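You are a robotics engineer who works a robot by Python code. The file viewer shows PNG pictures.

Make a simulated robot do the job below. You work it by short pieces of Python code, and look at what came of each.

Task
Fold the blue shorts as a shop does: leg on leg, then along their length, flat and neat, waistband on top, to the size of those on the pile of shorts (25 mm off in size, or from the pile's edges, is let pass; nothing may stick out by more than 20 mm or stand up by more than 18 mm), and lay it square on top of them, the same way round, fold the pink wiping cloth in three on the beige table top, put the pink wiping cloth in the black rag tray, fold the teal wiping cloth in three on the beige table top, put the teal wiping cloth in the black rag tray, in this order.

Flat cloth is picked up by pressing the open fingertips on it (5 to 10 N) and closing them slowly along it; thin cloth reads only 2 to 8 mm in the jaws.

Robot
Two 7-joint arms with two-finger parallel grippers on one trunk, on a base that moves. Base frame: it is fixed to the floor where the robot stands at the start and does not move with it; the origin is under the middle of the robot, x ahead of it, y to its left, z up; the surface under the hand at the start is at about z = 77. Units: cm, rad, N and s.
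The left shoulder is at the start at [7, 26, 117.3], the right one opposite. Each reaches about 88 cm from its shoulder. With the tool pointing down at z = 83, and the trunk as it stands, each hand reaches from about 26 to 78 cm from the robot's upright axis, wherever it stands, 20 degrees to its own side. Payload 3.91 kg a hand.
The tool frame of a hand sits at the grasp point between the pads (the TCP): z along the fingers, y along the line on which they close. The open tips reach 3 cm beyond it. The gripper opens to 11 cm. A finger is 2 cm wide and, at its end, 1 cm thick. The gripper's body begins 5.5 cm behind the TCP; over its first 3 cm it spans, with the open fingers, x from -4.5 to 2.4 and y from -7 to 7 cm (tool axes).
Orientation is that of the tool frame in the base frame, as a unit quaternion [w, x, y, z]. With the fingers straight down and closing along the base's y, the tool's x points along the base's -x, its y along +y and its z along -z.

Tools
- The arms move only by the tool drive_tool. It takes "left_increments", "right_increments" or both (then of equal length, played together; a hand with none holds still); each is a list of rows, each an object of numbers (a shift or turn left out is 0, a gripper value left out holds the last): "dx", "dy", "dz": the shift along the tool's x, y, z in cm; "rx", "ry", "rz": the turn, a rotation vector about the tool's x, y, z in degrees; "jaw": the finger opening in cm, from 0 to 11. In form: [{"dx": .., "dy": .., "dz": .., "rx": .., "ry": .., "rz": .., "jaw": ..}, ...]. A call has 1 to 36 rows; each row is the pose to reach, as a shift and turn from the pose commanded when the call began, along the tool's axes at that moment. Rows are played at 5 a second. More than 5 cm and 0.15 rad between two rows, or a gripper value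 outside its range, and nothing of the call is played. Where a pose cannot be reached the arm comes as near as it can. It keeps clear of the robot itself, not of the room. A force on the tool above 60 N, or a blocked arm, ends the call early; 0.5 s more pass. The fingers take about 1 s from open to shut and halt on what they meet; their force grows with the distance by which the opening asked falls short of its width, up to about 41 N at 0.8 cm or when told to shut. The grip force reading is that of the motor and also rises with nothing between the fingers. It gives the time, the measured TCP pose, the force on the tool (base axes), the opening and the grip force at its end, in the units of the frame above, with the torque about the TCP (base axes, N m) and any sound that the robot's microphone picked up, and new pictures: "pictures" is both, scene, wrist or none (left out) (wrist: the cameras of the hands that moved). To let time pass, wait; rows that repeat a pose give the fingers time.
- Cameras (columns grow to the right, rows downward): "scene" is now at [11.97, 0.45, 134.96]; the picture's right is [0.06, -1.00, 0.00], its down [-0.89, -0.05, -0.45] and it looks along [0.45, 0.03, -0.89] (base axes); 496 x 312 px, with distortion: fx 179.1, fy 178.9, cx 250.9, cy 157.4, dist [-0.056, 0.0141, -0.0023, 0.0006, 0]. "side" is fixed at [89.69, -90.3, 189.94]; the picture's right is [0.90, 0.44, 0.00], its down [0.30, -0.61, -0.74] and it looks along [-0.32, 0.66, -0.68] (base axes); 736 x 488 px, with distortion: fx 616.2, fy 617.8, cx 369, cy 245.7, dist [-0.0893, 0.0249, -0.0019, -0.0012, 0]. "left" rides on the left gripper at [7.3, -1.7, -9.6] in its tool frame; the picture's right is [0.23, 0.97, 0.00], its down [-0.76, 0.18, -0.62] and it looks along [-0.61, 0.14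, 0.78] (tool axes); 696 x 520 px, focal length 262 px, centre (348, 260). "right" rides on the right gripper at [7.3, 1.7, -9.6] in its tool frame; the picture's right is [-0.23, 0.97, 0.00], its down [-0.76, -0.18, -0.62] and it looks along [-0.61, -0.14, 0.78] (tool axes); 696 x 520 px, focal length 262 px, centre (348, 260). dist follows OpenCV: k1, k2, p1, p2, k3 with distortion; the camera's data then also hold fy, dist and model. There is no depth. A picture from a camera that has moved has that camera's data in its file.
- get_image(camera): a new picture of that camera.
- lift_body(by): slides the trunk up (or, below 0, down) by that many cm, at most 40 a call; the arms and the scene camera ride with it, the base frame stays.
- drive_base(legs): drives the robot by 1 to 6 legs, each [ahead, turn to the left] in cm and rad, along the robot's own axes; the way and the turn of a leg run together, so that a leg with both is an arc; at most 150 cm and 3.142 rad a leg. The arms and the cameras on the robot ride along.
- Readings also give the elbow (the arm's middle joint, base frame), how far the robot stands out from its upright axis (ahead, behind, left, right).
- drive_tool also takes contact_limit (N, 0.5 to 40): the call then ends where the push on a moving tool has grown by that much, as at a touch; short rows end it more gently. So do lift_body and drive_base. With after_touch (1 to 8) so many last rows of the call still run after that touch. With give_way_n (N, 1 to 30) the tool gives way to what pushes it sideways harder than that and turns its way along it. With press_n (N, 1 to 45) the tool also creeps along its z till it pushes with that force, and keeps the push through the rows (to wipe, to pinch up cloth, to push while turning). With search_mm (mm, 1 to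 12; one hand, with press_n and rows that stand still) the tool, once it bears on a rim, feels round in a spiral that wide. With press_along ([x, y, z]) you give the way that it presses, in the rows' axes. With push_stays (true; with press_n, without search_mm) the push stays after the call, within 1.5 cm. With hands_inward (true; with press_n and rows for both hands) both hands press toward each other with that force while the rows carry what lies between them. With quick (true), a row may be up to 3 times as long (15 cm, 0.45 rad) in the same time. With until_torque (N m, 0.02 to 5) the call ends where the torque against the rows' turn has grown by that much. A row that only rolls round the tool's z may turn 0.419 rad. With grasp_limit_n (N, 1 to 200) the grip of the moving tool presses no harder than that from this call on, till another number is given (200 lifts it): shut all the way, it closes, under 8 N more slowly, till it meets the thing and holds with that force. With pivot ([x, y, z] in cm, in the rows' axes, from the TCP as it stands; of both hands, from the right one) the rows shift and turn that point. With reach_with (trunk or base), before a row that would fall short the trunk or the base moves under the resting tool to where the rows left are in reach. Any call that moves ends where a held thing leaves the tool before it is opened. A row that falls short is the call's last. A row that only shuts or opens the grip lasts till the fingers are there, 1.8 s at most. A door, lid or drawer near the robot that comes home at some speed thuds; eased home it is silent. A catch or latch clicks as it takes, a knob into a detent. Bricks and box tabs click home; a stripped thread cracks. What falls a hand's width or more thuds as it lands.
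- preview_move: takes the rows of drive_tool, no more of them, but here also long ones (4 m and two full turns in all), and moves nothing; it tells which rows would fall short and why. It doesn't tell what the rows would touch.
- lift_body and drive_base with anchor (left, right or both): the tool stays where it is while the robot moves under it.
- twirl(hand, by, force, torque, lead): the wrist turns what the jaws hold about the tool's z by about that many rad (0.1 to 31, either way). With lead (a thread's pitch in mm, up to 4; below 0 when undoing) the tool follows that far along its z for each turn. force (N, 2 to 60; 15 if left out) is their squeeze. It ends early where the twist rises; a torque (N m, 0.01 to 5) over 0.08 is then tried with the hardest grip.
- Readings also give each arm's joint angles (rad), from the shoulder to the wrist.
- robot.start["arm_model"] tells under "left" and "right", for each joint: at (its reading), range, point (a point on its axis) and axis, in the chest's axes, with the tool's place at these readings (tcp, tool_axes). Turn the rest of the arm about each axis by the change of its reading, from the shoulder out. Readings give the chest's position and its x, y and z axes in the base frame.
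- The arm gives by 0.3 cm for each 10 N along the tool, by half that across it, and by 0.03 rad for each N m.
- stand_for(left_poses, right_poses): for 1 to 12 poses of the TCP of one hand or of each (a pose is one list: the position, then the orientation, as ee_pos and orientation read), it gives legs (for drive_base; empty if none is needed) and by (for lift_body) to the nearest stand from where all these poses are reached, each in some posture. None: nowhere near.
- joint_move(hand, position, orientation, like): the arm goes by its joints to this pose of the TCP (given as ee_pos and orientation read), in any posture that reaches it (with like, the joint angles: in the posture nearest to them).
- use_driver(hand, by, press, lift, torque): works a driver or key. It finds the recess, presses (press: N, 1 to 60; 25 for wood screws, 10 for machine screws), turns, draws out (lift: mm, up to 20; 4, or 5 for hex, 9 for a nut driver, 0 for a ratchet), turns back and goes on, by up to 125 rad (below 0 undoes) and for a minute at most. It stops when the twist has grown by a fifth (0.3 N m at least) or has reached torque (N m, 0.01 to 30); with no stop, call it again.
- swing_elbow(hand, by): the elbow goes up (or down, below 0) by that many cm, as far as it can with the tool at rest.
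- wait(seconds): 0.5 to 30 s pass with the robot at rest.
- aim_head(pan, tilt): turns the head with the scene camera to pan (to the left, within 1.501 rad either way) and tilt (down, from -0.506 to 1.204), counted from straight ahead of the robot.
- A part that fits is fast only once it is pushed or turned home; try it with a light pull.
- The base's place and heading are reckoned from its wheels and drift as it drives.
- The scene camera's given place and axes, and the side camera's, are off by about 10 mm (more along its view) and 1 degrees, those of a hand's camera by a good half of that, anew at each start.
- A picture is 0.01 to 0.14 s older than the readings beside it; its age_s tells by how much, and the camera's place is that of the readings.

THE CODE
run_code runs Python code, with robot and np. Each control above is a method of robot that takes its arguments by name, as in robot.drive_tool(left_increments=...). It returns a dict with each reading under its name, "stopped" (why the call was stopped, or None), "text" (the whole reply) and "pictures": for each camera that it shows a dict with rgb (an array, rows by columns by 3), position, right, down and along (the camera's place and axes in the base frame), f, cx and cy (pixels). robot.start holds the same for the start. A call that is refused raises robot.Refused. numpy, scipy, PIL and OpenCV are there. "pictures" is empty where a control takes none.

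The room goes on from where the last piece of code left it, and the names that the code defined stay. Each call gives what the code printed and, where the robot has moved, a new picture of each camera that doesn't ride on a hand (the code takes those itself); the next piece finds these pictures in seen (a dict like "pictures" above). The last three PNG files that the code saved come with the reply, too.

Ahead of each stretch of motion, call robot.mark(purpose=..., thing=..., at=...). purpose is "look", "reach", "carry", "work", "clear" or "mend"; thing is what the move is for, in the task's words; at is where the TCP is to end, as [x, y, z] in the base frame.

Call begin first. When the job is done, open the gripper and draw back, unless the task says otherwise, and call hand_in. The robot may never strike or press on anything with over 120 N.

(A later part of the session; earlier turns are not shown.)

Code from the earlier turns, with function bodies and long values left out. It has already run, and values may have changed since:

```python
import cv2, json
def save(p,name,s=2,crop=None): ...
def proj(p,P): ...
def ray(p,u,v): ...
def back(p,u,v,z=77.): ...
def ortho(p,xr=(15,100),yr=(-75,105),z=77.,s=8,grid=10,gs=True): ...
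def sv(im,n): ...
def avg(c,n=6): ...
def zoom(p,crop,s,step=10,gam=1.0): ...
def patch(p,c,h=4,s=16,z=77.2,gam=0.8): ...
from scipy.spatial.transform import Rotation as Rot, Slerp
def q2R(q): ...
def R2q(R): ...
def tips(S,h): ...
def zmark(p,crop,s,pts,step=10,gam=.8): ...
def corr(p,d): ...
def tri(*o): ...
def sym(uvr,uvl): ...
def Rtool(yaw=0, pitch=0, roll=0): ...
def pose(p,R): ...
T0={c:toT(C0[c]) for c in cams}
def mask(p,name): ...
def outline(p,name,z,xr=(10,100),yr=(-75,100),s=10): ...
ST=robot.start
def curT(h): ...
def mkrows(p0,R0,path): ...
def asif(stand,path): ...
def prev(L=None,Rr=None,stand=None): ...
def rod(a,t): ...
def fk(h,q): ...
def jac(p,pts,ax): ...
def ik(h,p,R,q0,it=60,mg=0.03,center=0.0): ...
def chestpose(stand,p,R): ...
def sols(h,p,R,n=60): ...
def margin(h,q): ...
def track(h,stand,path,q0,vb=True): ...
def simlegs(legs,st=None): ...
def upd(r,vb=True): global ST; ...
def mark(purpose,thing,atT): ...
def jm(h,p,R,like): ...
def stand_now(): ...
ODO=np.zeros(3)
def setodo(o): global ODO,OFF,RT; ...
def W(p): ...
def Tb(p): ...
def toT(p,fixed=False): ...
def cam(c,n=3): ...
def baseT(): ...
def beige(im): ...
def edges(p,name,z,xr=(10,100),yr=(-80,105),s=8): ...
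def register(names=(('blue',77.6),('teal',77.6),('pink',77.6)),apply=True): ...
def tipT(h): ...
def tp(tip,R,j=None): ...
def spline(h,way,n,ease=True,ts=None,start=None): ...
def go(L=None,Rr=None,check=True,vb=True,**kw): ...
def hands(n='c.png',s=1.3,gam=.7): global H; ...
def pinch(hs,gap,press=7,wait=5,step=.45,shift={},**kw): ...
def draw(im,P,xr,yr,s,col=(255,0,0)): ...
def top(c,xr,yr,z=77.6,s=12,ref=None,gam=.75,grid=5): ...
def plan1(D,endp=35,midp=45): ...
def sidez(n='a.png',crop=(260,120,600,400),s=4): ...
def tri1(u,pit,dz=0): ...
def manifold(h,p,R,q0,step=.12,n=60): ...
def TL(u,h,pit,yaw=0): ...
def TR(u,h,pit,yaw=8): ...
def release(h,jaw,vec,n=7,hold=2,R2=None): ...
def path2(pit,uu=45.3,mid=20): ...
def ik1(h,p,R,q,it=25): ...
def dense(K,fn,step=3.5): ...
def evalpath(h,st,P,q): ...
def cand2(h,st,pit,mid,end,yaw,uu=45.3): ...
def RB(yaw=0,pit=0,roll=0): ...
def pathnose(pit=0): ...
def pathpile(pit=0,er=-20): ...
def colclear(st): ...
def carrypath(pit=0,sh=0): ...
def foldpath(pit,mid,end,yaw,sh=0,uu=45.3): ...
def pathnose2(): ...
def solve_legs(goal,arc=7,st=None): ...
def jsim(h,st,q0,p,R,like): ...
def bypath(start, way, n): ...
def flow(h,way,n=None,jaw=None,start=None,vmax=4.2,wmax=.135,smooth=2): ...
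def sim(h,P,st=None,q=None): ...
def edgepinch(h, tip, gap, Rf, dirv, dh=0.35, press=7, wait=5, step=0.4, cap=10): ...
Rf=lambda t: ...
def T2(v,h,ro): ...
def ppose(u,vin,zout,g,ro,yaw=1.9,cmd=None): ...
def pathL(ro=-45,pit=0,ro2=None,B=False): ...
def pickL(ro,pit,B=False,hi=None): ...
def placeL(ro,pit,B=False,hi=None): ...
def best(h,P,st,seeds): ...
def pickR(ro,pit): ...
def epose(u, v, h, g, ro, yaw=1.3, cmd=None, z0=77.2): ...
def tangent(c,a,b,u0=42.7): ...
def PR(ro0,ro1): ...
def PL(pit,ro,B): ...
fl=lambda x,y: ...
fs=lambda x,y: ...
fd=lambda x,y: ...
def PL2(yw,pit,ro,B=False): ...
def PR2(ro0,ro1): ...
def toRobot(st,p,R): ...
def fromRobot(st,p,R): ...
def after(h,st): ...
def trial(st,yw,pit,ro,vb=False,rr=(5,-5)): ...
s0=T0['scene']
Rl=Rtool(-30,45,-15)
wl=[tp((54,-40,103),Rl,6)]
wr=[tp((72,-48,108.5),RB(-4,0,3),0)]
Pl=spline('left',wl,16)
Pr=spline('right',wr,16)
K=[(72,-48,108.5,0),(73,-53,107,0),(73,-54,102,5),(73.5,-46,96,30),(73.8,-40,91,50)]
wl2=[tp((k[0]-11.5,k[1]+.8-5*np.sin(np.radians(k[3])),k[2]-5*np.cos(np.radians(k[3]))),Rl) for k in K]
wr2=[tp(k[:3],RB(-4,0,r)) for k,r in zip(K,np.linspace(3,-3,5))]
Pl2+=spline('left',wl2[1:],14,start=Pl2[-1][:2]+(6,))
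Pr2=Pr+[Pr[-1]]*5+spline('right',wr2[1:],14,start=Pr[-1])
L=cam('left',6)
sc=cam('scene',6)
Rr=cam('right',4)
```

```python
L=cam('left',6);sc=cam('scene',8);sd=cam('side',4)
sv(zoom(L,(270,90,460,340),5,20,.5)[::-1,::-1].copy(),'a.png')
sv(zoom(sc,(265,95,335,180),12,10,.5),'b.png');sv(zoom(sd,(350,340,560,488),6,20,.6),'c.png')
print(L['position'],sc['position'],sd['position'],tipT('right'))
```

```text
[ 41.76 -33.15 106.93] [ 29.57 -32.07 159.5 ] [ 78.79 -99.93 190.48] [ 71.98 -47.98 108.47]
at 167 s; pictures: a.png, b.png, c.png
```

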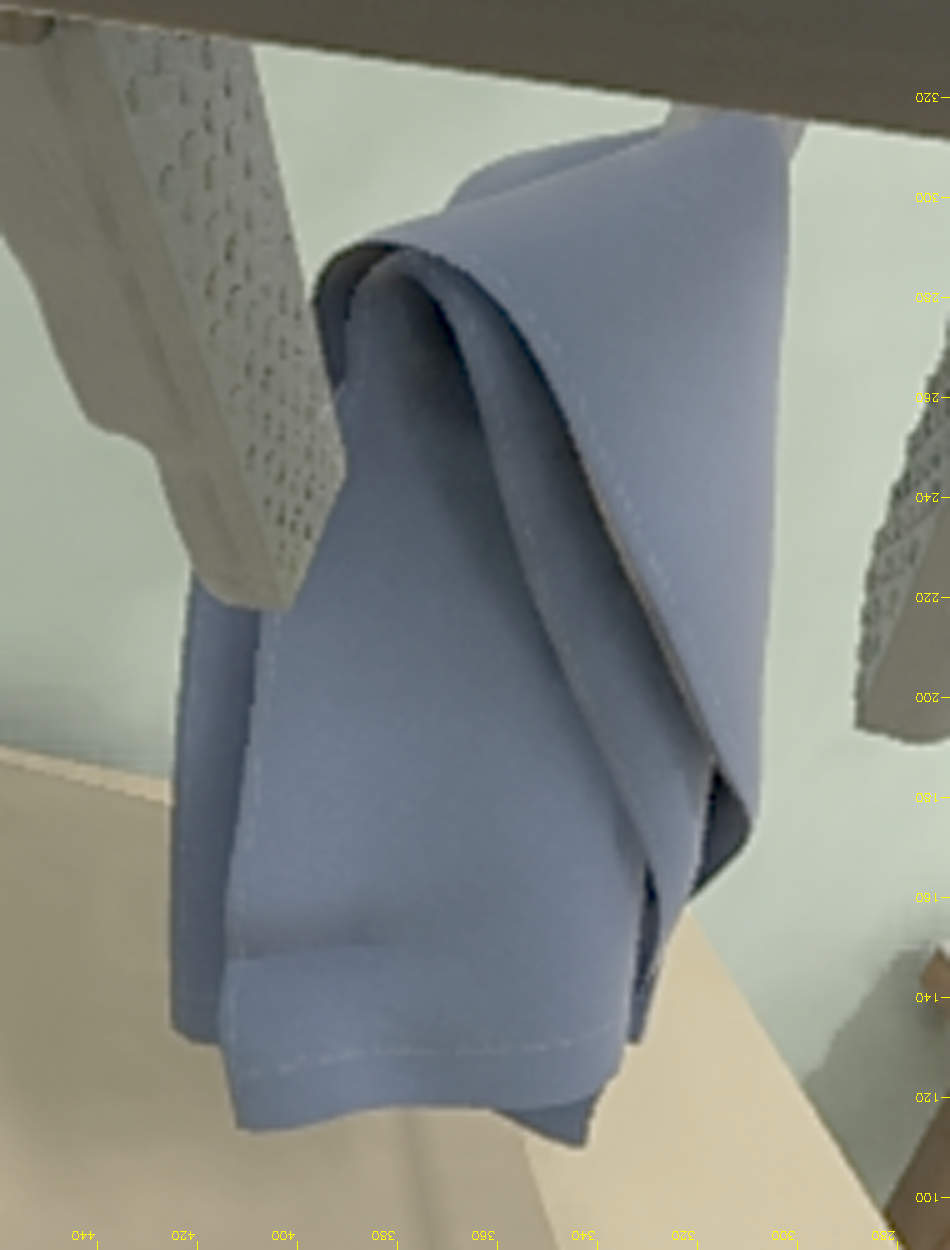

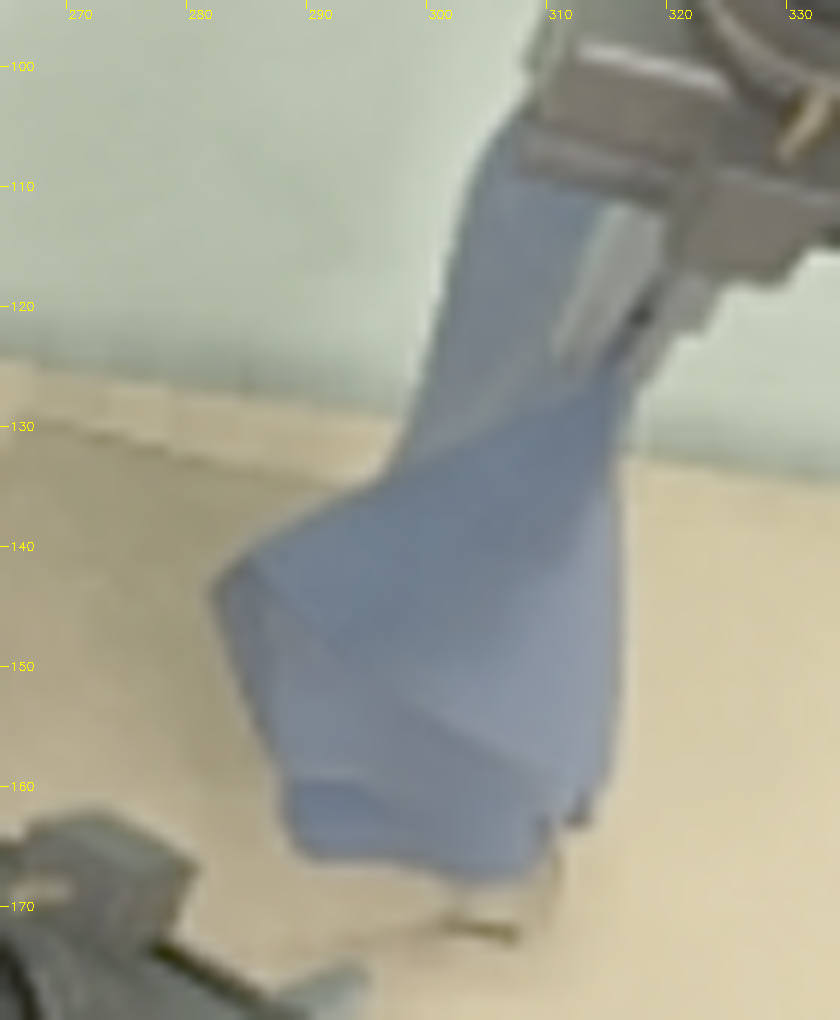

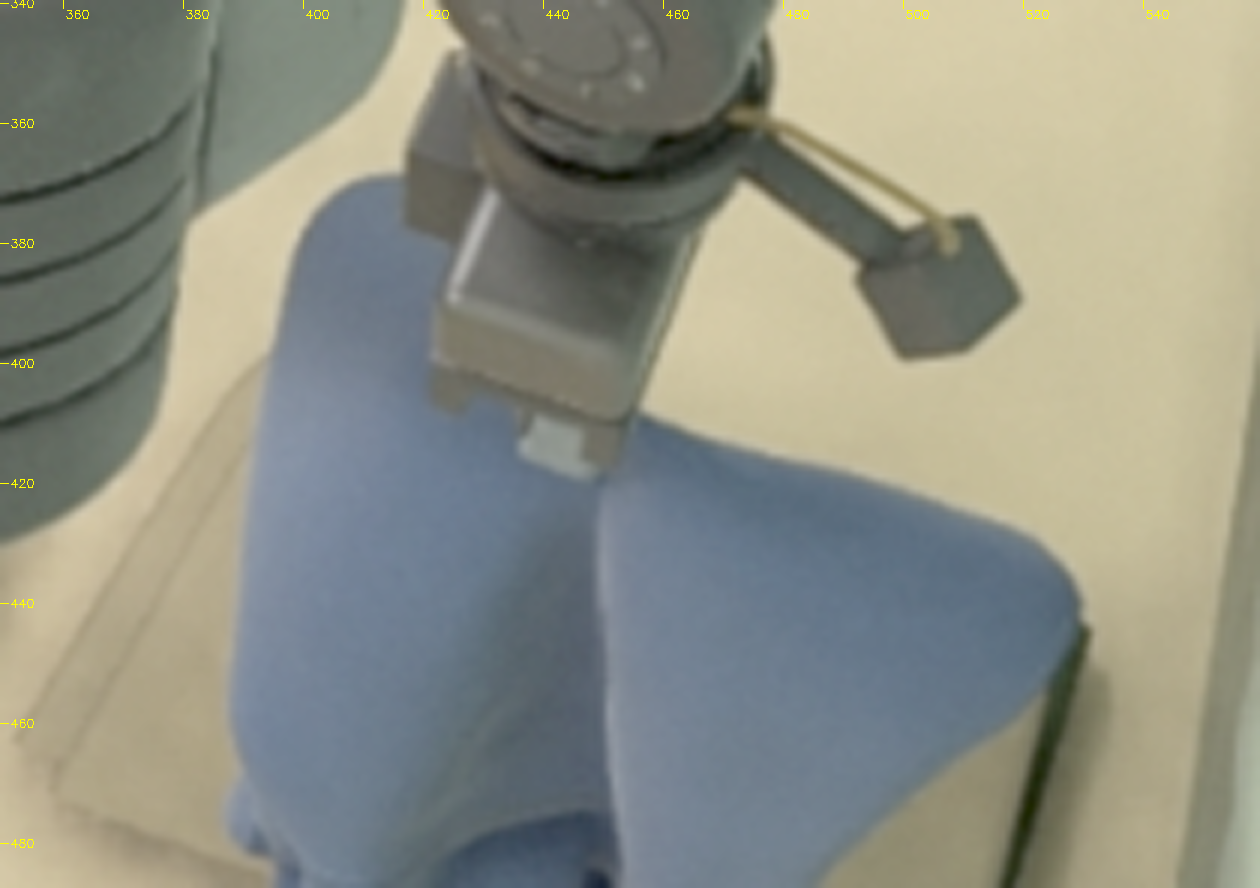

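```python
fl=lambda x,y:(460-x/5-.5,340-y/5-.5)
fs=lambda x,y:(265+x/12-.5,95+y/12-.5)
fd=lambda x,y:(350+x/6-.5,340+y/6-.5)
t=tipT('right')
print('check tip: scene',proj(sc,t),'side',proj(sd,t),'left',proj(L,t))
# draw epipolar lines of left-image points in the scene and side zooms
pts=dict(A=(380,243),Ai=(402,258),H=(240,1130),crease=(225,960),Ho=(178,1028),R=(585,1145),Bo=(750,830),Bi=(636,1040),m=(600,500),w=(318,292))
a=zoom(sc,(265,95,335,180),12,10,.5).copy();b=zoom(sd,(350,340,560,488),6,20,.6).copy()
cols=[(255,0,0),(255,128,0),(0,255,0),(0,200,200),(255,0,255),(255,255,0),(255,255,255),(0,0,0),(0,0,255),(128,255,128)]
for (n,xy),c in zip(pts.items(),cols):
    d=ray(L,*fl(*xy));S=np.arange(18,44,2.)
    for im,cm,o,s in((a,sc,(265,95),12),(b,sd,(350,340),6)):
        for k in S:
            q=(np.array(proj(cm,L['position']+d*k))-o+.5)*s;cv2.circle(im,tuple(int(x) for x in q),2,c,-1)
            if k%6==0: cv2.putText(im,n+str(int(k)),(int(q[0])+3,int(q[1])),0,.35,c,1)
sv(a,'a.png');sv(b,'b.png')
```

```text
check tip: scene [314.02 124.01] side [441.3  409.86] left [318.04 304.59]
at 167 s; pictures: a.png, b.png
```

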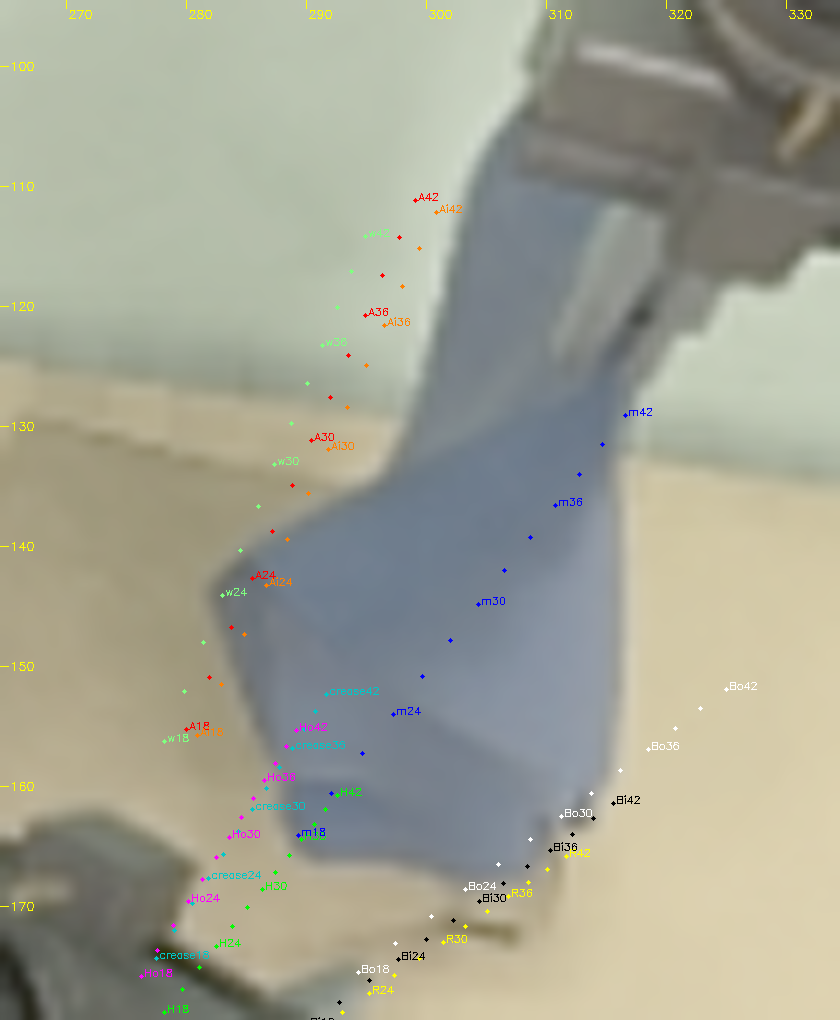

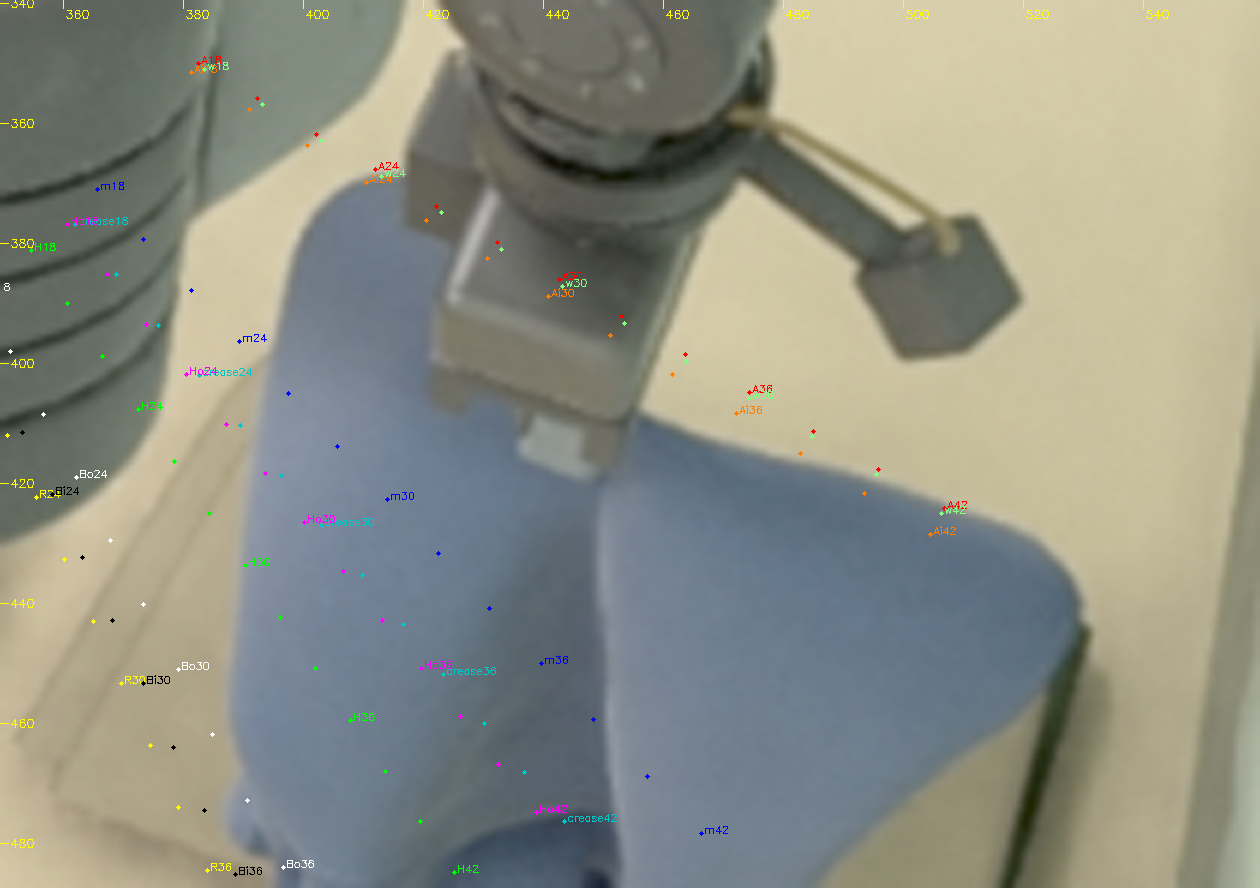

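```python
X={}
for n,k in dict(A=24.3,Ai=24.3,w=24.5,H=35.3,crease=33.5,Ho=39,m=25.2,Bo=33,Bi=40).items():
    X[n]=L['position']+ray(L,*fl(*pts[n]))*k;print(n,X[n],(X[n]-t).round(1))
d=lambda a,b:np.linalg.norm(X[a]-X[b])
print('Ai-H',d('Ai','crease')+d('crease','H'),'A-Ho',d('A','w')+d('w','Ho'),'A-m-Bo',d('A','m')+d('m','Bo'),'A to grip apex',np.linalg.norm(X['A']-t-[0,0,1.8]))
print(tri((sd,fd(1075,600)),(L,fl(470,185))), t)
print(tri((sd,fd(1075,600)),(sc,fs(500,130))))
```

```text
A [ 65.18 -39.17 104.49] [-6.8  8.8 -4. ]
Ai [ 65.05 -39.63 104.4 ] [-6.9  8.3 -4.1]
w [ 65.38 -38.51 103.2 ] [-6.6  9.5 -5.3]
H [ 66.25 -44.49  84.17] [ -5.7   3.5 -24.3]
crease [ 67.38 -42.89  87.66] [ -4.6   5.1 -20.8]
Ho [ 70.68 -43.71  82.98] [ -1.3   4.3 -25.5]
m [ 63.55 -44.66 101.65] [-8.4  3.3 -6.8]
Bo [ 65.26 -52.91  94.82] [ -6.7  -4.9 -13.7]
Bi [ 68.2  -55.14  86.49] [ -3.8  -7.2 -22. ]
Ai-H 21.208545288765276 A-Ho 22.997069155103496 A-m-Bo 17.230562161871426 A to grip apex 12.537971217108268
(array([ 85.83, -46.7 , 105.32]), [0.1, 0.1]) [ 71.98 -47.98 108.47]
(array([ 85.71, -45.98, 103.44]), [0.37, 0.37])
at 167 s; pictures: none, as the robot has not moved
```

```python
A=(X['A']*2+X['w'])/3*0+X['A'];nn=t+[0,0,1.8]-A;nn/=np.linalg.norm(nn)
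yw=np.degrees(np.arctan2(nn[1],nn[0]));print(yw,np.degrees(np.arcsin(nn[2])))
Rp=Rtool(-50,58,0);z_=Rp[:,2]
tipP=A+0.9*nn+2.6*z_;print(tipP,z_)
way=[tp((58.5,-35.5,107),Rtool(-42,52,-7),6.5),tp(tipP-4.5*z_,Rp,6.5)]
Pa=spline('left',way,10)
Pb=spline('left',[tp(tipP,Rp,6.5)],4,start=Pa[-1])
def layposes(k,Rl,roR,off=(-10.2,-0.9)):
    return tp(np.array(k)+[off[0],-off[0]*.07,off[1]],Rl,0),tp(k,RB(-4,0,roR),0)
for Rl in(Rtool(-28,38,-15),Rtool(-20,35,-25),Rtool(-15,30,-35)):
    K=[(72,-48,108.5),(73,-54,107),(73,-54,102),(73.7,-43,93),(74.4,-31.5,82)]
    Wl=[layposes(k,Rl,r)[0] for k,r in zip(K,(3,3,3,0,-3))];Wr=[layposes(k,Rl,r)[1] for k,r in zip(K,(3,3,3,0,-3))]
    Pc=spline('left',Wl[:1],7,start=Pb[-1]);Pd=spline('left',Wl[1:],14,start=Pc[-1])
    PA=Pa+Pb+Pc+Pd
    r_=evalpath('left',stand_now(),PA,np.array(ST['left_joint angles']))
    if r_: print([margin('left',q)[0] for q in r_[3]][::2],r_[1],r_[3][-1])
    print(prev(PA,[curT('right')+(0,)]*21+spline('right',Wr[1:],14))['text'][:500])
```

```text
-52.30528703050207 27.485405781494467
[ 67.08 -41.49 103.53] [ 0.55 -0.65 -0.53]
every row is in reach
every row is in reach
every row is in reach
at 167 s; pictures: scene, side
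```

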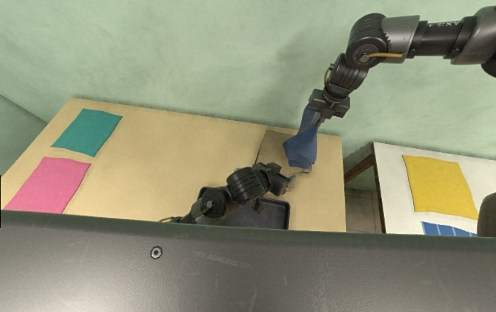

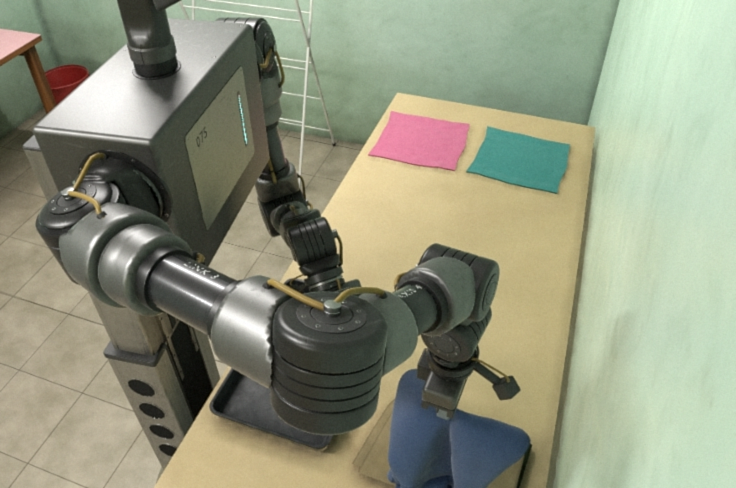

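```python
q=np.array(ST['left_joint angles'])
for i,(p,R,_) in enumerate(PA):
    q,e,pts_=ik('left',*chestpose(stand_now(),p,R),q,it=30);print(i,(p+3*R[:,2]).round(1),q.round(2),round(e,2),margin('left',q))
```

```text
0 [ 54.4 -39.  103.8] [-0.11 -0.09 -0.69  2.2  -0.31 -1.35  0.39] 0.01 (np.float64(0.31), 2)
1 [ 55.  -37.8 104.8] [-0.31 -0.37 -0.55  2.23  0.11 -1.39 -0.45] 0.12 (np.float64(0.03), 2)
2 [ 55.9 -36.7 105.8] [-0.18 -0.37 -0.71  2.24  0.99 -1.45 -1.18] 0.02 (np.float64(0.03), 2)
3 [ 57.  -35.8 106.6] [-0.11 -0.37 -0.7   2.24  1.16 -1.51 -1.36] 0.01 (np.float64(0.03), 2)
4 [ 58.3 -35.5 107. ] [-0.02 -0.37 -0.7   2.22  1.42 -1.56 -1.62] 0.01 (np.float64(0.03), 2)
5 [ 59.7 -35.7 107. ] [ 0.03 -0.37 -0.67  2.19  1.44 -1.6  -1.68] 0.82 (np.float64(0.03), 2)
6 [ 61.1 -36.2 106.9] [ 0.07 -0.37 -0.66  2.16  1.44 -1.63 -1.71] 1.86 (np.float64(0.03), 2)
7 [ 62.5 -36.9 106.7] [ 0.11 -0.37 -0.66  2.12  1.44 -1.65 -1.73] 3.06 (np.float64(0.03), 2)
8 [ 63.8 -37.8 106.3] [ 0.15 -0.37 -0.66  2.09  1.44 -1.66 -1.73] 4.28 (np.float64(0.03), 2)
9 [ 64.6 -38.6 105.9] [ 0.17 -0.37 -0.67  2.07  1.44 -1.66 -1.73] 5.27 (np.float64(0.03), 2)
10 [ 65.1 -39.2 105.4] [ 0.18 -0.37 -0.68  2.05  1.44 -1.66 -1.72] 5.87 (np.float64(0.03), 2)
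11 [ 65.9 -40.  104.7] [ 0.2  -0.37 -0.7   2.02  1.44 -1.65 -1.69] 6.79 (np.float64(0.03), 2)
12 [ 66.6 -40.9 104. ] [ 0.21 -0.37 -0.72  1.99  1.44 -1.64 -1.66] 7.73 (np.float64(0.03), 2)
13 [ 67.1 -41.5 103.5] [ 0.22 -0.37 -0.74  1.97  1.44 -1.63 -1.65] 8.35 (np.float64(0.03), 2)
14 [ 66.6 -42.  103.9] [ 0.23 -0.37 -0.77  1.96  1.44 -1.61 -1.53] 7.59 (np.float64(0.03), 2)
15 [ 65.9 -42.8 104.5] [ 0.24 -0.37 -0.81  1.94  1.44 -1.6  -1.37] 6.47 (np.float64(0.03), 2)
16 [ 65.  -43.8 105.1] [ 0.25 -0.37 -0.86  1.92  1.44 -1.6  -1.18] 5.21 (np.float64(0.03), 2)
17 [ 64.  -44.9 105.9] [ 0.27 -0.37 -0.9   1.9   1.44 -1.62 -0.98] 4.01 (np.float64(0.03), 2)
18 [ 63.1 -45.9 106.6] [ 0.3  -0.37 -0.94  1.87  1.44 -1.65 -0.78] 3.08 (np.float64(0.03), 2)
19 [ 62.3 -46.7 107.2] [ 0.32 -0.37 -0.97  1.86  1.44 -1.69 -0.62] 2.47 (np.float64(0.03), 2)
20 [ 61.8 -47.3 107.6] [ 0.34 -0.37 -0.99  1.85  1.44 -1.72 -0.52] 2.17 (np.float64(0.03), 2)
21 [ 62.2 -49.7 107.5] [ 0.38 -0.37 -1.07  1.82  1.44 -1.71 -0.42] 3.64 (np.float64(0.03), 2)
22 [ 62.6 -52.2 106.9] [ 0.42 -0.37 -1.15  1.8   1.44 -1.7  -0.33] 5.49 (np.float64(0.03), 2)
23 [ 62.8 -53.3 105.9] [ 0.41 -0.37 -1.18  1.78  1.44 -1.68 -0.3 ] 6.63 (np.float64(0.03), 2)
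24 [ 62.8 -53.3 102.6] [ 0.24 -0.37 -0.64  1.58 -0.64 -1.22  1.14] 0.0 (np.float64(0.03), 2)
25 [ 62.8 -52.9  99.6] [ 0.25 -0.32 -0.69  1.53 -0.58 -1.13  1.13] 0.0 (np.float64(0.09), 2)
26 [ 63.  -50.4  97.2] [ 0.23 -0.27 -0.66  1.53 -0.61 -1.08  1.11] 0.0 (np.float64(0.13), 2)
27 [ 63.2 -46.8  95. ] [ 0.2  -0.21 -0.58  1.55 -0.69 -1.04  1.11] 0.0 (np.float64(0.19), 2)
28 [ 63.4 -43.1  92.8] [ 0.18 -0.16 -0.51  1.55 -0.76 -0.98  1.1 ] 0.0 (np.float64(0.24), 2)
29 [ 63.6 -40.3  90.4] [ 0.17 -0.11 -0.48  1.52 -0.77 -0.91  1.08] 0.0 (np.float64(0.3), 2)
30 [ 63.8 -37.8  88. ] [ 0.16 -0.06 -0.45  1.48 -0.78 -0.83  1.05] 0.0 (np.float64(0.34), 2)
31 [ 63.9 -35.5  85.8] [ 0.16 -0.02 -0.43  1.43 -0.78 -0.76  1.01] 0.0 (np.float64(0.38), 2)
32 [ 64.  -33.5  83.9] [ 0.17  0.01 -0.42  1.37 -0.77 -0.7   0.98] 0.0 (np.float64(0.41), 2)
33 [ 64.1 -31.9  82.3] [ 0.17  0.03 -0.41  1.32 -0.77 -0.65  0.95] 0.0 (np.float64(0.43), 2)
34 [ 64.2 -30.8  81.1] [ 0.18  0.05 -0.4   1.28 -0.76 -0.61  0.92] 0.0 (np.float64(0.45), 2)
at 167 s; pictures: none, as the robot has not moved
```

```python
qL=np.array(ST['left_joint angles'])
def mkpath(yw,pit,ro,Rl):
    Rp=Rtool(yw,pit,ro);z_=Rp[:,2];tipP=A+0.9*nn+2.6*z_
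    Rm=Slerp([0,1],Rot.from_matrix([curT('left')[1],Rp]))(.5).as_matrix()
    Pa=spline('left',[tp((58.5,-35.5,107.5),Rm,6.5),tp(tipP-4.5*z_,Rp,6.5)],10)
    Pb=spline('left',[tp(tipP,Rp,6.5)],4,start=Pa[-1])
    Wl=[layposes(k,Rl,0)[0] for k in K]
    Pc=spline('left',Wl[:1],7,start=Pb[-1]);Pd=spline('left',Wl[1:],14,start=Pc[-1])
    return Pa,Pb,Pc,Pd
for yw in(-35,-45,-52):
  for pit in(25,35,42,50):
    o=[]
    for ro in(0,-10):
        r_=evalpath('left',stand_now(),sum(mkpath(yw,pit,ro,Rtool(-20,max(20,pit-15),-25)),[]),qL)
        o.append(None if r_ is None else (float(r_[0]),round(float(r_[1]),2),round(float(r_[2]),1)))
    print(yw,pit,o)
```

```text
-35 25 [None, None]
-35 35 [None, None]
-35 42 [None, None]
-35 50 [None, None]
-45 25 [None, None]
-45 35 [None, None]
-45 42 [None, None]
-45 50 [None, None]
-52 25 [None, None]
-52 35 [None, None]
-52 42 [None, None]
-52 50 [None, None]
at 167 s; pictures: none, as the robot has not moved
```

```python
def show(h,P,q=None,st=None,step=1):
    q=np.array(ST[h+'_joint angles']) if q is None else q
    for i,(p,R,*_) in enumerate(P):
        q,e,pts_=ik(h,*chestpose(stand_now() if st is None else st,p,R),q,it=30)
        if i%step==0 or e>.15: print(i,(p+3*R[:,2]).round(1),q.round(2),round(e,2),margin(h,q)[0],margin(h,q)[1])
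    return q
show('left',sum(mkpath(-35,35,-10,Rtool(-20,20,-25)),[])[:24])
for yw,pit,ro in[(-35,35,0),(-50,45,0),(-50,58,0),(-30,50,0),(-15,50,0)]:
    print(yw,pit,ro)
    for q,_ in sols('left',*chestpose(stand_now(),*tp(tipP,Rtool(yw,pit,ro))[:2]),n=40): print('   ',q.round(2),margin('left',q))
```

```text
0 [ 54.4 -39.  103.9] [-0.1  -0.1  -0.7   2.2  -0.27 -1.39  0.38] 0.02 0.3 2
1 [ 55.  -37.8 105. ] [-0.24 -0.33 -0.47  2.22 -0.38 -1.46  0.11] 0.0 0.07 2
2 [ 56.  -36.7 106.2] [-0.22 -0.37 -0.48  2.25 -0.17 -1.55 -0.12] 0.0 0.03 2
3 [ 57.1 -35.9 107.1] [-0.15 -0.37 -0.49  2.24 -0.04 -1.62 -0.21] 0.0 0.03 2
4 [ 58.4 -35.5 107.5] [-0.09 -0.37 -0.48  2.22  0.01 -1.67 -0.25] 0.02 0.03 2
5 [ 59.8 -35.7 107.4] [-0.03 -0.37 -0.48  2.17  0.04 -1.7  -0.27] 0.0 0.03 2
6 [ 61.3 -36.2 107.3] [ 0.03 -0.37 -0.49  2.11  0.07 -1.71 -0.27] 0.0 0.03 2
7 [ 62.8 -37.1 107.1] [ 0.09 -0.37 -0.51  2.04  0.11 -1.7  -0.28] 0.0 0.03 2
8 [ 64.  -38.1 106.7] [ 0.13 -0.37 -0.53  1.97  0.15 -1.69 -0.29] 0.01 0.03 2
9 [ 64.9 -39.  106.4] [ 0.17 -0.37 -0.56  1.92  0.21 -1.68 -0.32] 0.01 0.03 2
10 [ 65.3 -39.4 105.7] [ 0.17 -0.37 -0.57  1.89  0.27 -1.65 -0.36] 0.01 0.03 2
11 [ 65.8 -40.  104.6] [ 0.19 -0.37 -0.61  1.84  0.44 -1.61 -0.49] 0.01 0.03 2
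12 [ 66.3 -40.6 103.5] [ 0.22 -0.37 -0.68  1.78  0.72 -1.58 -0.69] 0.44 0.03 2
13 [ 66.7 -41.  102.8] [ 0.18 -0.37 -0.6   1.78  0.31 -1.54 -0.37] 0.83 0.03 2
14 [ 66.2 -41.6 103.3] [ 0.22 -0.37 -0.69  1.76  0.66 -1.59 -0.57] 0.8 0.03 2
15 [ 65.5 -42.5 103.9] [ 0.4  -0.37 -0.88  1.65  1.44 -1.7  -1.04] 0.49 0.03 2
16 [ 64.7 -43.5 104.7] [ 0.43 -0.37 -0.92  1.64  1.44 -1.76 -0.93] 0.12 0.03 2
17 [ 63.8 -44.7 105.6] [ 0.47 -0.37 -0.97  1.63  1.44 -1.82 -0.8 ] 0.0 0.03 5
18 [ 63.  -45.8 106.4] [ 0.5  -0.37 -1.01  1.62  1.44 -1.88 -0.69] 0.0 0.03 5
19 [ 62.3 -46.7 107.1] [ 0.53 -0.37 -1.04  1.62  1.44 -1.93 -0.6 ] 0.12 0.03 2
20 [ 61.8 -47.3 107.6] [ 0.55 -0.37 -1.06  1.62  1.44 -1.97 -0.54] 0.29 0.03 2
21 [ 62.2 -49.7 107.5] [ 0.57 -0.37 -1.12  1.63  1.44 -1.97 -0.47] 2.32 0.03 2
22 [ 62.6 -52.2 106.9] [ 0.57 -0.37 -1.17  1.64  1.44 -1.95 -0.42] 4.64 0.03 2
23 [ 62.8 -53.3 105.9] [ 0.56 -0.37 -1.18  1.63  1.44 -1.93 -0.42] 5.82 0.03 2
-35 35 0
    [ 1.36 -0.06 -1.77  1.7  -1.01 -0.74  2.41] (np.float64(0.34), 2)
    [ 1.   -0.04 -1.28  1.65 -1.32 -0.98  2.11] (np.float64(0.15), 5)
    [ 0.38 -0.36 -0.95  1.64  1.35 -1.51 -1.08] (np.float64(0.04), 2)
    [ 0.35 -0.28 -0.94  1.71  0.93 -1.53 -0.67] (np.float64(0.12), 2)
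    [ 0.3  -0.24 -0.77  1.76  0.06 -1.54  0.03] (np.float64(0.16), 2)
    [ 0.32 -0.26 -0.62  1.74 -0.58 -1.54  0.51] (np.float64(0.14), 2)
    [ 0.38 -0.3  -0.52  1.68 -1.1  -1.53  0.95] (np.float64(0.11), 2)
-50 45 0
    [ 1.61 -0.07 -2.29  1.81 -0.21 -0.64  2.14] (np.float64(0.27), 3)
    [ 1.21  0.14 -1.71  1.79 -0.6  -0.73  1.74] (np.float64(0.54), 2)
    [ 0.83  0.13 -1.19  1.76 -0.89 -0.88  1.4 ] (np.float64(0.53), 2)
    [ 0.35 -0.2  -0.47  1.73 -1.13 -1.2   0.73] (np.float64(0.2), 2)
    [ 0.2  -0.37 -0.27  1.75 -0.99 -1.33  0.31] (np.float64(0.03), 2)
-50 58 0
    [ 1.54 -0.05 -2.49  1.82  0.34 -0.78  1.81] (np.float64(0.07), 3)
    [ 1.07  0.25 -1.79  1.83 -0.07 -0.75  1.3 ] (np.float64(0.65), 2)
    [ 0.8   0.26 -1.42  1.83 -0.26 -0.77  1.05] (np.float64(0.66), 2)
    [ 0.32  0.03 -0.73  1.81 -0.61 -0.88  0.55] (np.float64(0.43), 2)
    [ 0.06 -0.36 -0.22  1.79 -0.82 -1.05  0.02] (np.float64(0.04), 2)
-30 50 0
    [ 1.48 -0.13 -2.13  1.82 -0.62 -1.02  2.57] (np.float64(0.27), 2)
    [ 1.24  0.02 -1.85  1.82 -0.64 -1.11  2.19] (np.float64(0.42), 2)
    [ 0.88  0.11 -1.48  1.83 -0.47 -1.21  1.54] (np.float64(0.51), 2)
    [ 0.5   0.05 -1.19  1.84  0.07 -1.25  0.61] (np.float64(0.45), 2)
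    [ 0.31 -0.07 -1.03  1.83  0.4  -1.23  0.04] (np.float64(0.33), 2)
    [ 0.04 -0.37 -0.74  1.82  0.63 -1.12 -0.69] (np.float64(0.03), 2)
-15 50 0
    [ 1.49 -0.36 -2.12  1.7  -1.2  -1.01 -2.97] (np.float64(0.03), 7)
    [ 1.2  -0.19 -1.76  1.67 -1.34 -1.24  2.95] (np.float64(0.05), 7)
    [ 0.83  0.02 -1.62  1.78  0.25 -1.47  1.12] (np.float64(0.42), 2)
    [ 0.63 -0.12 -1.58  1.68  1.3  -1.36 -0.02] (np.float64(0.17), 5)
    [ 0.84  0.02 -1.55  1.79 -0.15 -1.47  1.45] (np.float64(0.42), 2)
    [ 0.16 -0.37 -1.    1.7   1.18 -0.98 -0.69] (np.float64(0.03), 2)
at 167 s; pictures: none, as the robot has not moved
```

```python
Rp=Rtool(-50,58,0);z_=Rp[:,2];tipP=A+0.9*nn+2.6*z_
pre=tp(tipP-7*z_,Rp,6.5)
for like in([.8,.3,-1.45,2.05,-.2,-.9,1.05],[1.05,.3,-1.8,2.05,-.05,-.85,1.3],[.55,.2,-1.1,2.05,-.4,-.9,.8]):
    j=jsim('left',stand_now(),qL,pre[0],pre[1],np.array(like));q1=j[0];print(j)
    for Rl in(Rtool(-28,38,-15),Rtool(-20,35,-25),Rtool(-15,30,-35)):
        Pb=spline('left',[tp(tipP,Rp,6.5)],5,start=pre);Wl=[layposes(k,Rl,0)[0] for k in K]
        Pc=spline('left',Wl[:1],7,start=Pb[-1]);Pd=spline('left',Wl[1:],14,start=Pc[-1])
        r_=evalpath('left',stand_now(),Pb+Pc+Pd,q1)
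        print('   ',None if r_ is None else (r_[0],round(r_[1],2),r_[3][11].round(2),r_[3][-1].round(2)))
    # tip path of the joint move
    st=stand_now();out=[]
    for a_ in np.linspace(0,1,6):
        p,R,_,_=fk('left',qL+(q1-qL)*a_);p0,R0=chestpose(st,np.zeros(3),np.eye(3));out.append((R0.T@(p+3*R[:,2]-p0)).round(1))
    print(out)
```

```text
(array([ 0.85,  0.4 , -1.43,  2.08, -0.35, -0.87,  1.19]), np.float64(0.0), 'dev', np.float64(2.7), 'sink', np.float64(0.0), 'zmin', np.float64(105.1))
    (np.float64(0.03), np.float64(0.28), array([ 0.91, -0.14, -1.19,  1.77, -1.43, -1.06,  2.44]), array([ 0.79,  0.3 , -1.81,  1.43, -0.09, -0.53,  1.56]))
    (np.float64(0.07), np.float64(0.26), array([ 0.79, -0.12, -1.05,  1.78, -1.4 , -1.07,  2.44]), array([ 0.66,  0.33, -1.57,  1.4 , -0.19, -0.45,  1.59]))
    (np.float64(0.25), np.float64(0.26), array([ 0.81, -0.04, -1.08,  1.8 , -1.2 , -0.91,  2.45]), array([ 0.59,  0.34, -1.38,  1.34, -0.34, -0.29,  1.64]))
[array([ 53.8, -40.2, 103.1]), array([ 56.2, -41. , 105. ]), array([ 58. , -41.2, 106.3]), array([ 59.7, -40.7, 107. ]), array([ 61.3, -39.3, 107.2]), array([ 63.3, -36.9, 107.2])]
(array([ 1.11,  0.38, -1.79,  2.08, -0.1 , -0.85,  1.33]), np.float64(0.0), 'dev', np.float64(5.1), 'sink', np.float64(0.0), 'zmin', np.float64(105.1))
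    (np.float64(0.17), np.float64(0.25), array([ 1.09, -0.11, -1.41,  1.8 , -1.26, -0.94,  2.57]), array([ 0.9 ,  0.27, -2.01,  1.43, -0.02, -0.52,  1.71]))
    (np.float64(0.22), np.float64(0.26), array([ 1.06, -0.06, -1.38,  1.82, -1.16, -0.91,  2.64]), array([ 0.83,  0.31, -1.89,  1.41, -0.06, -0.43,  1.82]))
    (np.float64(0.29), np.float64(0.25), array([ 1.05,  0.03, -1.4 ,  1.83, -0.97, -0.78,  2.63]), array([ 0.77,  0.34, -1.75,  1.35, -0.14, -0.25,  1.88]))
[array([ 53.8, -40.2, 103.1]), array([ 55.8, -42.4, 106.1]), array([ 57.1, -43.4, 107.7]), array([ 58.5, -42.9, 108. ]), array([ 60.5, -40.8, 107.6]), array([ 63.3, -36.9, 107.2])]
(array([ 0.58,  0.32, -1.05,  2.07, -0.6 , -0.9 ,  1.05]), np.float64(0.01), 'dev', np.float64(1.3), 'sink', np.float64(0.0), 'zmin', np.float64(105.1))
    None
    (np.float64(0.03), np.float64(0.37), array([ 0.75, -0.14, -1.  ,  1.78, -1.44, -1.1 ,  2.41]), array([ 0.63,  0.33, -1.52,  1.4 , -0.21, -0.45,  1.56]))
    (np.float64(0.03), np.float64(0.26), array([ 0.59, -0.17, -0.76,  1.77, -1.44, -1.07,  2.27]), array([ 0.43,  0.29, -1.05,  1.32, -0.5 , -0.36,  1.41]))
[array([ 53.8, -40.2, 103.1]), array([ 56.4, -40.1, 104.3]), array([ 58.5, -39.8, 105.4]), array([ 60.3, -39.3, 106.3]), array([ 61.8, -38.4, 106.9]), array([ 63.3, -36.9, 107.2])]
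at 167 s; pictures: none, as the robot has not moved
```

```python
mark('reach','blue shorts',tp(tipP,Rp)[0])
r=jm('left',pre[0],pre[1],[0.9,0.4,-1.5,2.08,-0.3,-0.87,1.22])
L1=L
L=cam('left',4);sc=cam('scene',4)
im=zoom(L,(150,0,550,340),3.5,20,.5).copy()
for P_,c in((A,(255,0,0)),(tipP,(0,255,0)),(X['w'],(255,255,0))):
    q=(np.array(proj(L,P_))-(150,0)+.5)*3.5;cv2.circle(im,tuple(int(x) for x in q),4,c,-1)
sv(im[::-1,::-1].copy(),'a.png');sv(zoom(sc,(240,95,335,190),10,10,.5),'b.png')
```

```text
t 169.6 stopped None base [ 17.4 -33.9   6.8] chest z 141.27
  left [ 61.72 -34.98 108.79] zdir [ 0.54 -0.65 -0.53] gap 5.85 gf 0.2 F [0.6, -0.6, 0.6] q [0.916, 0.396, -1.524, 2.077, -0.284, -0.859, 1.23]
  right [ 72.   -48.11 111.47] zdir [ 0.    0.05 -1.  ] gap 0.67 gf 41.3 F [-0.4, 0.0, -2.1] q [1.744, 0.501, -1.988, 1.782, -1.162, 0.084, -0.11]
at 170 s; pictures: scene, side, a.png, b.png
```

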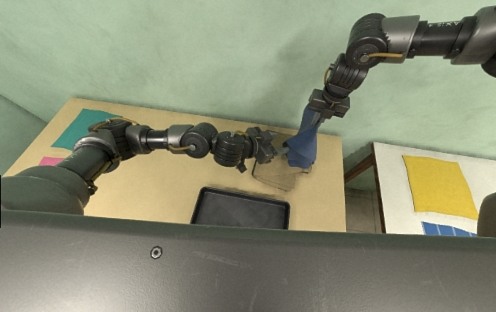

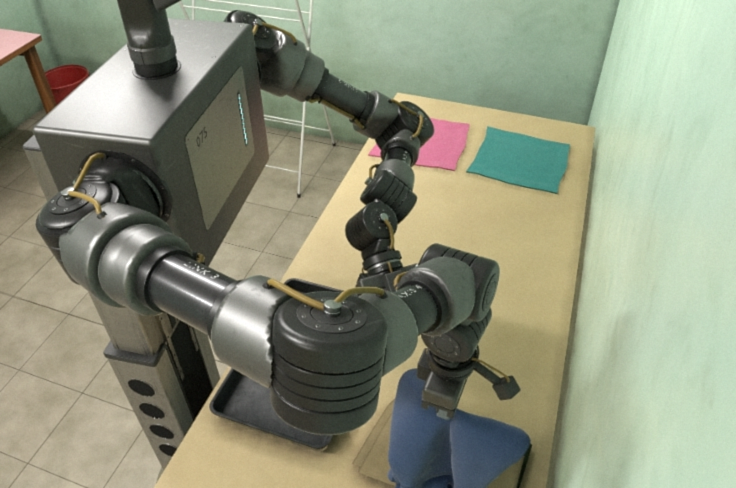

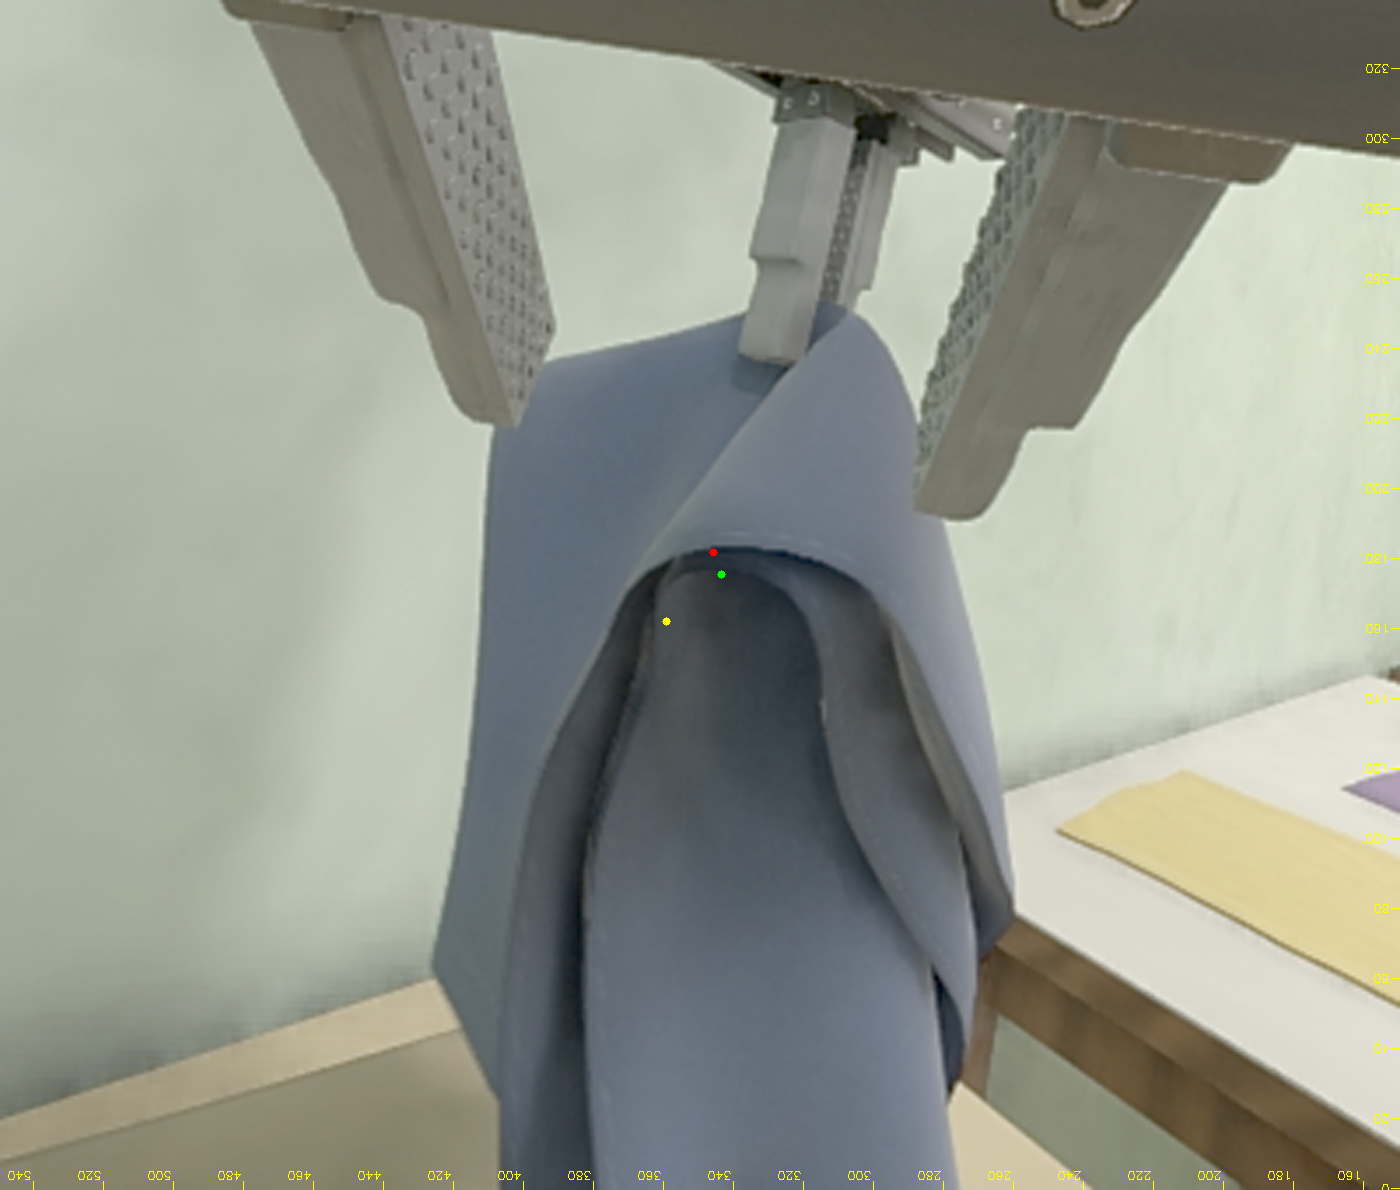

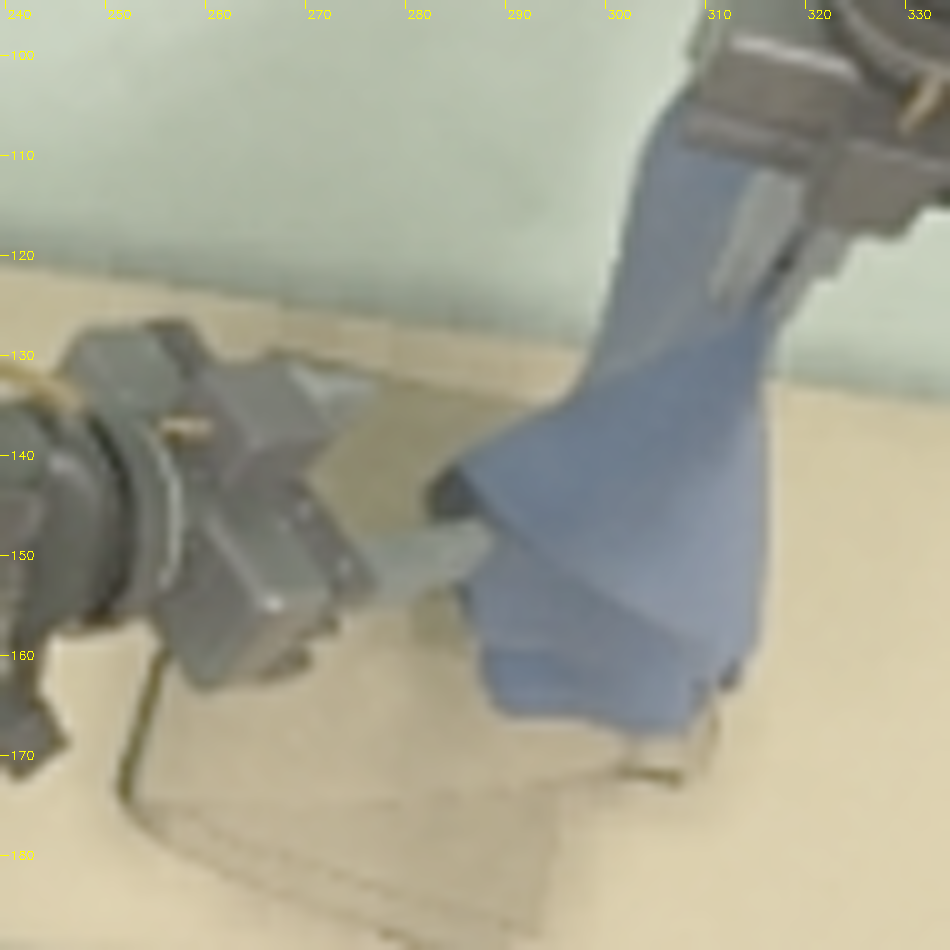

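```python
y_=Rp[:,1];print(y_)
tipP2=tipP-0.5*y_+np.array([0,0,.2])
Pb=spline('left',[tp(tipP2-4*z_,Rp,7.5),tp(tipP2,Rp,7.5)],6)
Pb+=[tp(tipP2,Rp,j) for j in(6.3,5,3.7,2.5,1.4,0,0,0)]
mark('reach','blue shorts',Pb[-1][0])
r=go(Pb)
L=cam('left',4);sc=cam('scene',4)
sv(zoom(L,(150,0,550,340),3.5,20,.5)[::-1,::-1].copy(),'a.png');sv(zoom(sc,(240,95,335,190),10,10,.5),'b.png')
```

```text
[0.77 0.64 0.  ]
t 180.1 stopped None base [ 17.4 -33.9   6.8] chest z 141.27
  left [ 65.02 -39.85 105.31] zdir [ 0.54 -0.65 -0.53] gap 0.84 gf 19.4 F [0.5, -0.9, 0.6] q [0.874, 0.253, -1.525, 1.838, -0.213, -0.777, 1.124]
  right [ 72.02 -48.11 111.46] zdir [ 0.    0.05 -1.  ] gap 0.67 gf 41.1 F [-0.4, 0.5, -2.2] q [1.744, 0.501, -1.988, 1.782, -1.162, 0.084, -0.108]
at 180 s; pictures: scene, side, a.png, b.png
```

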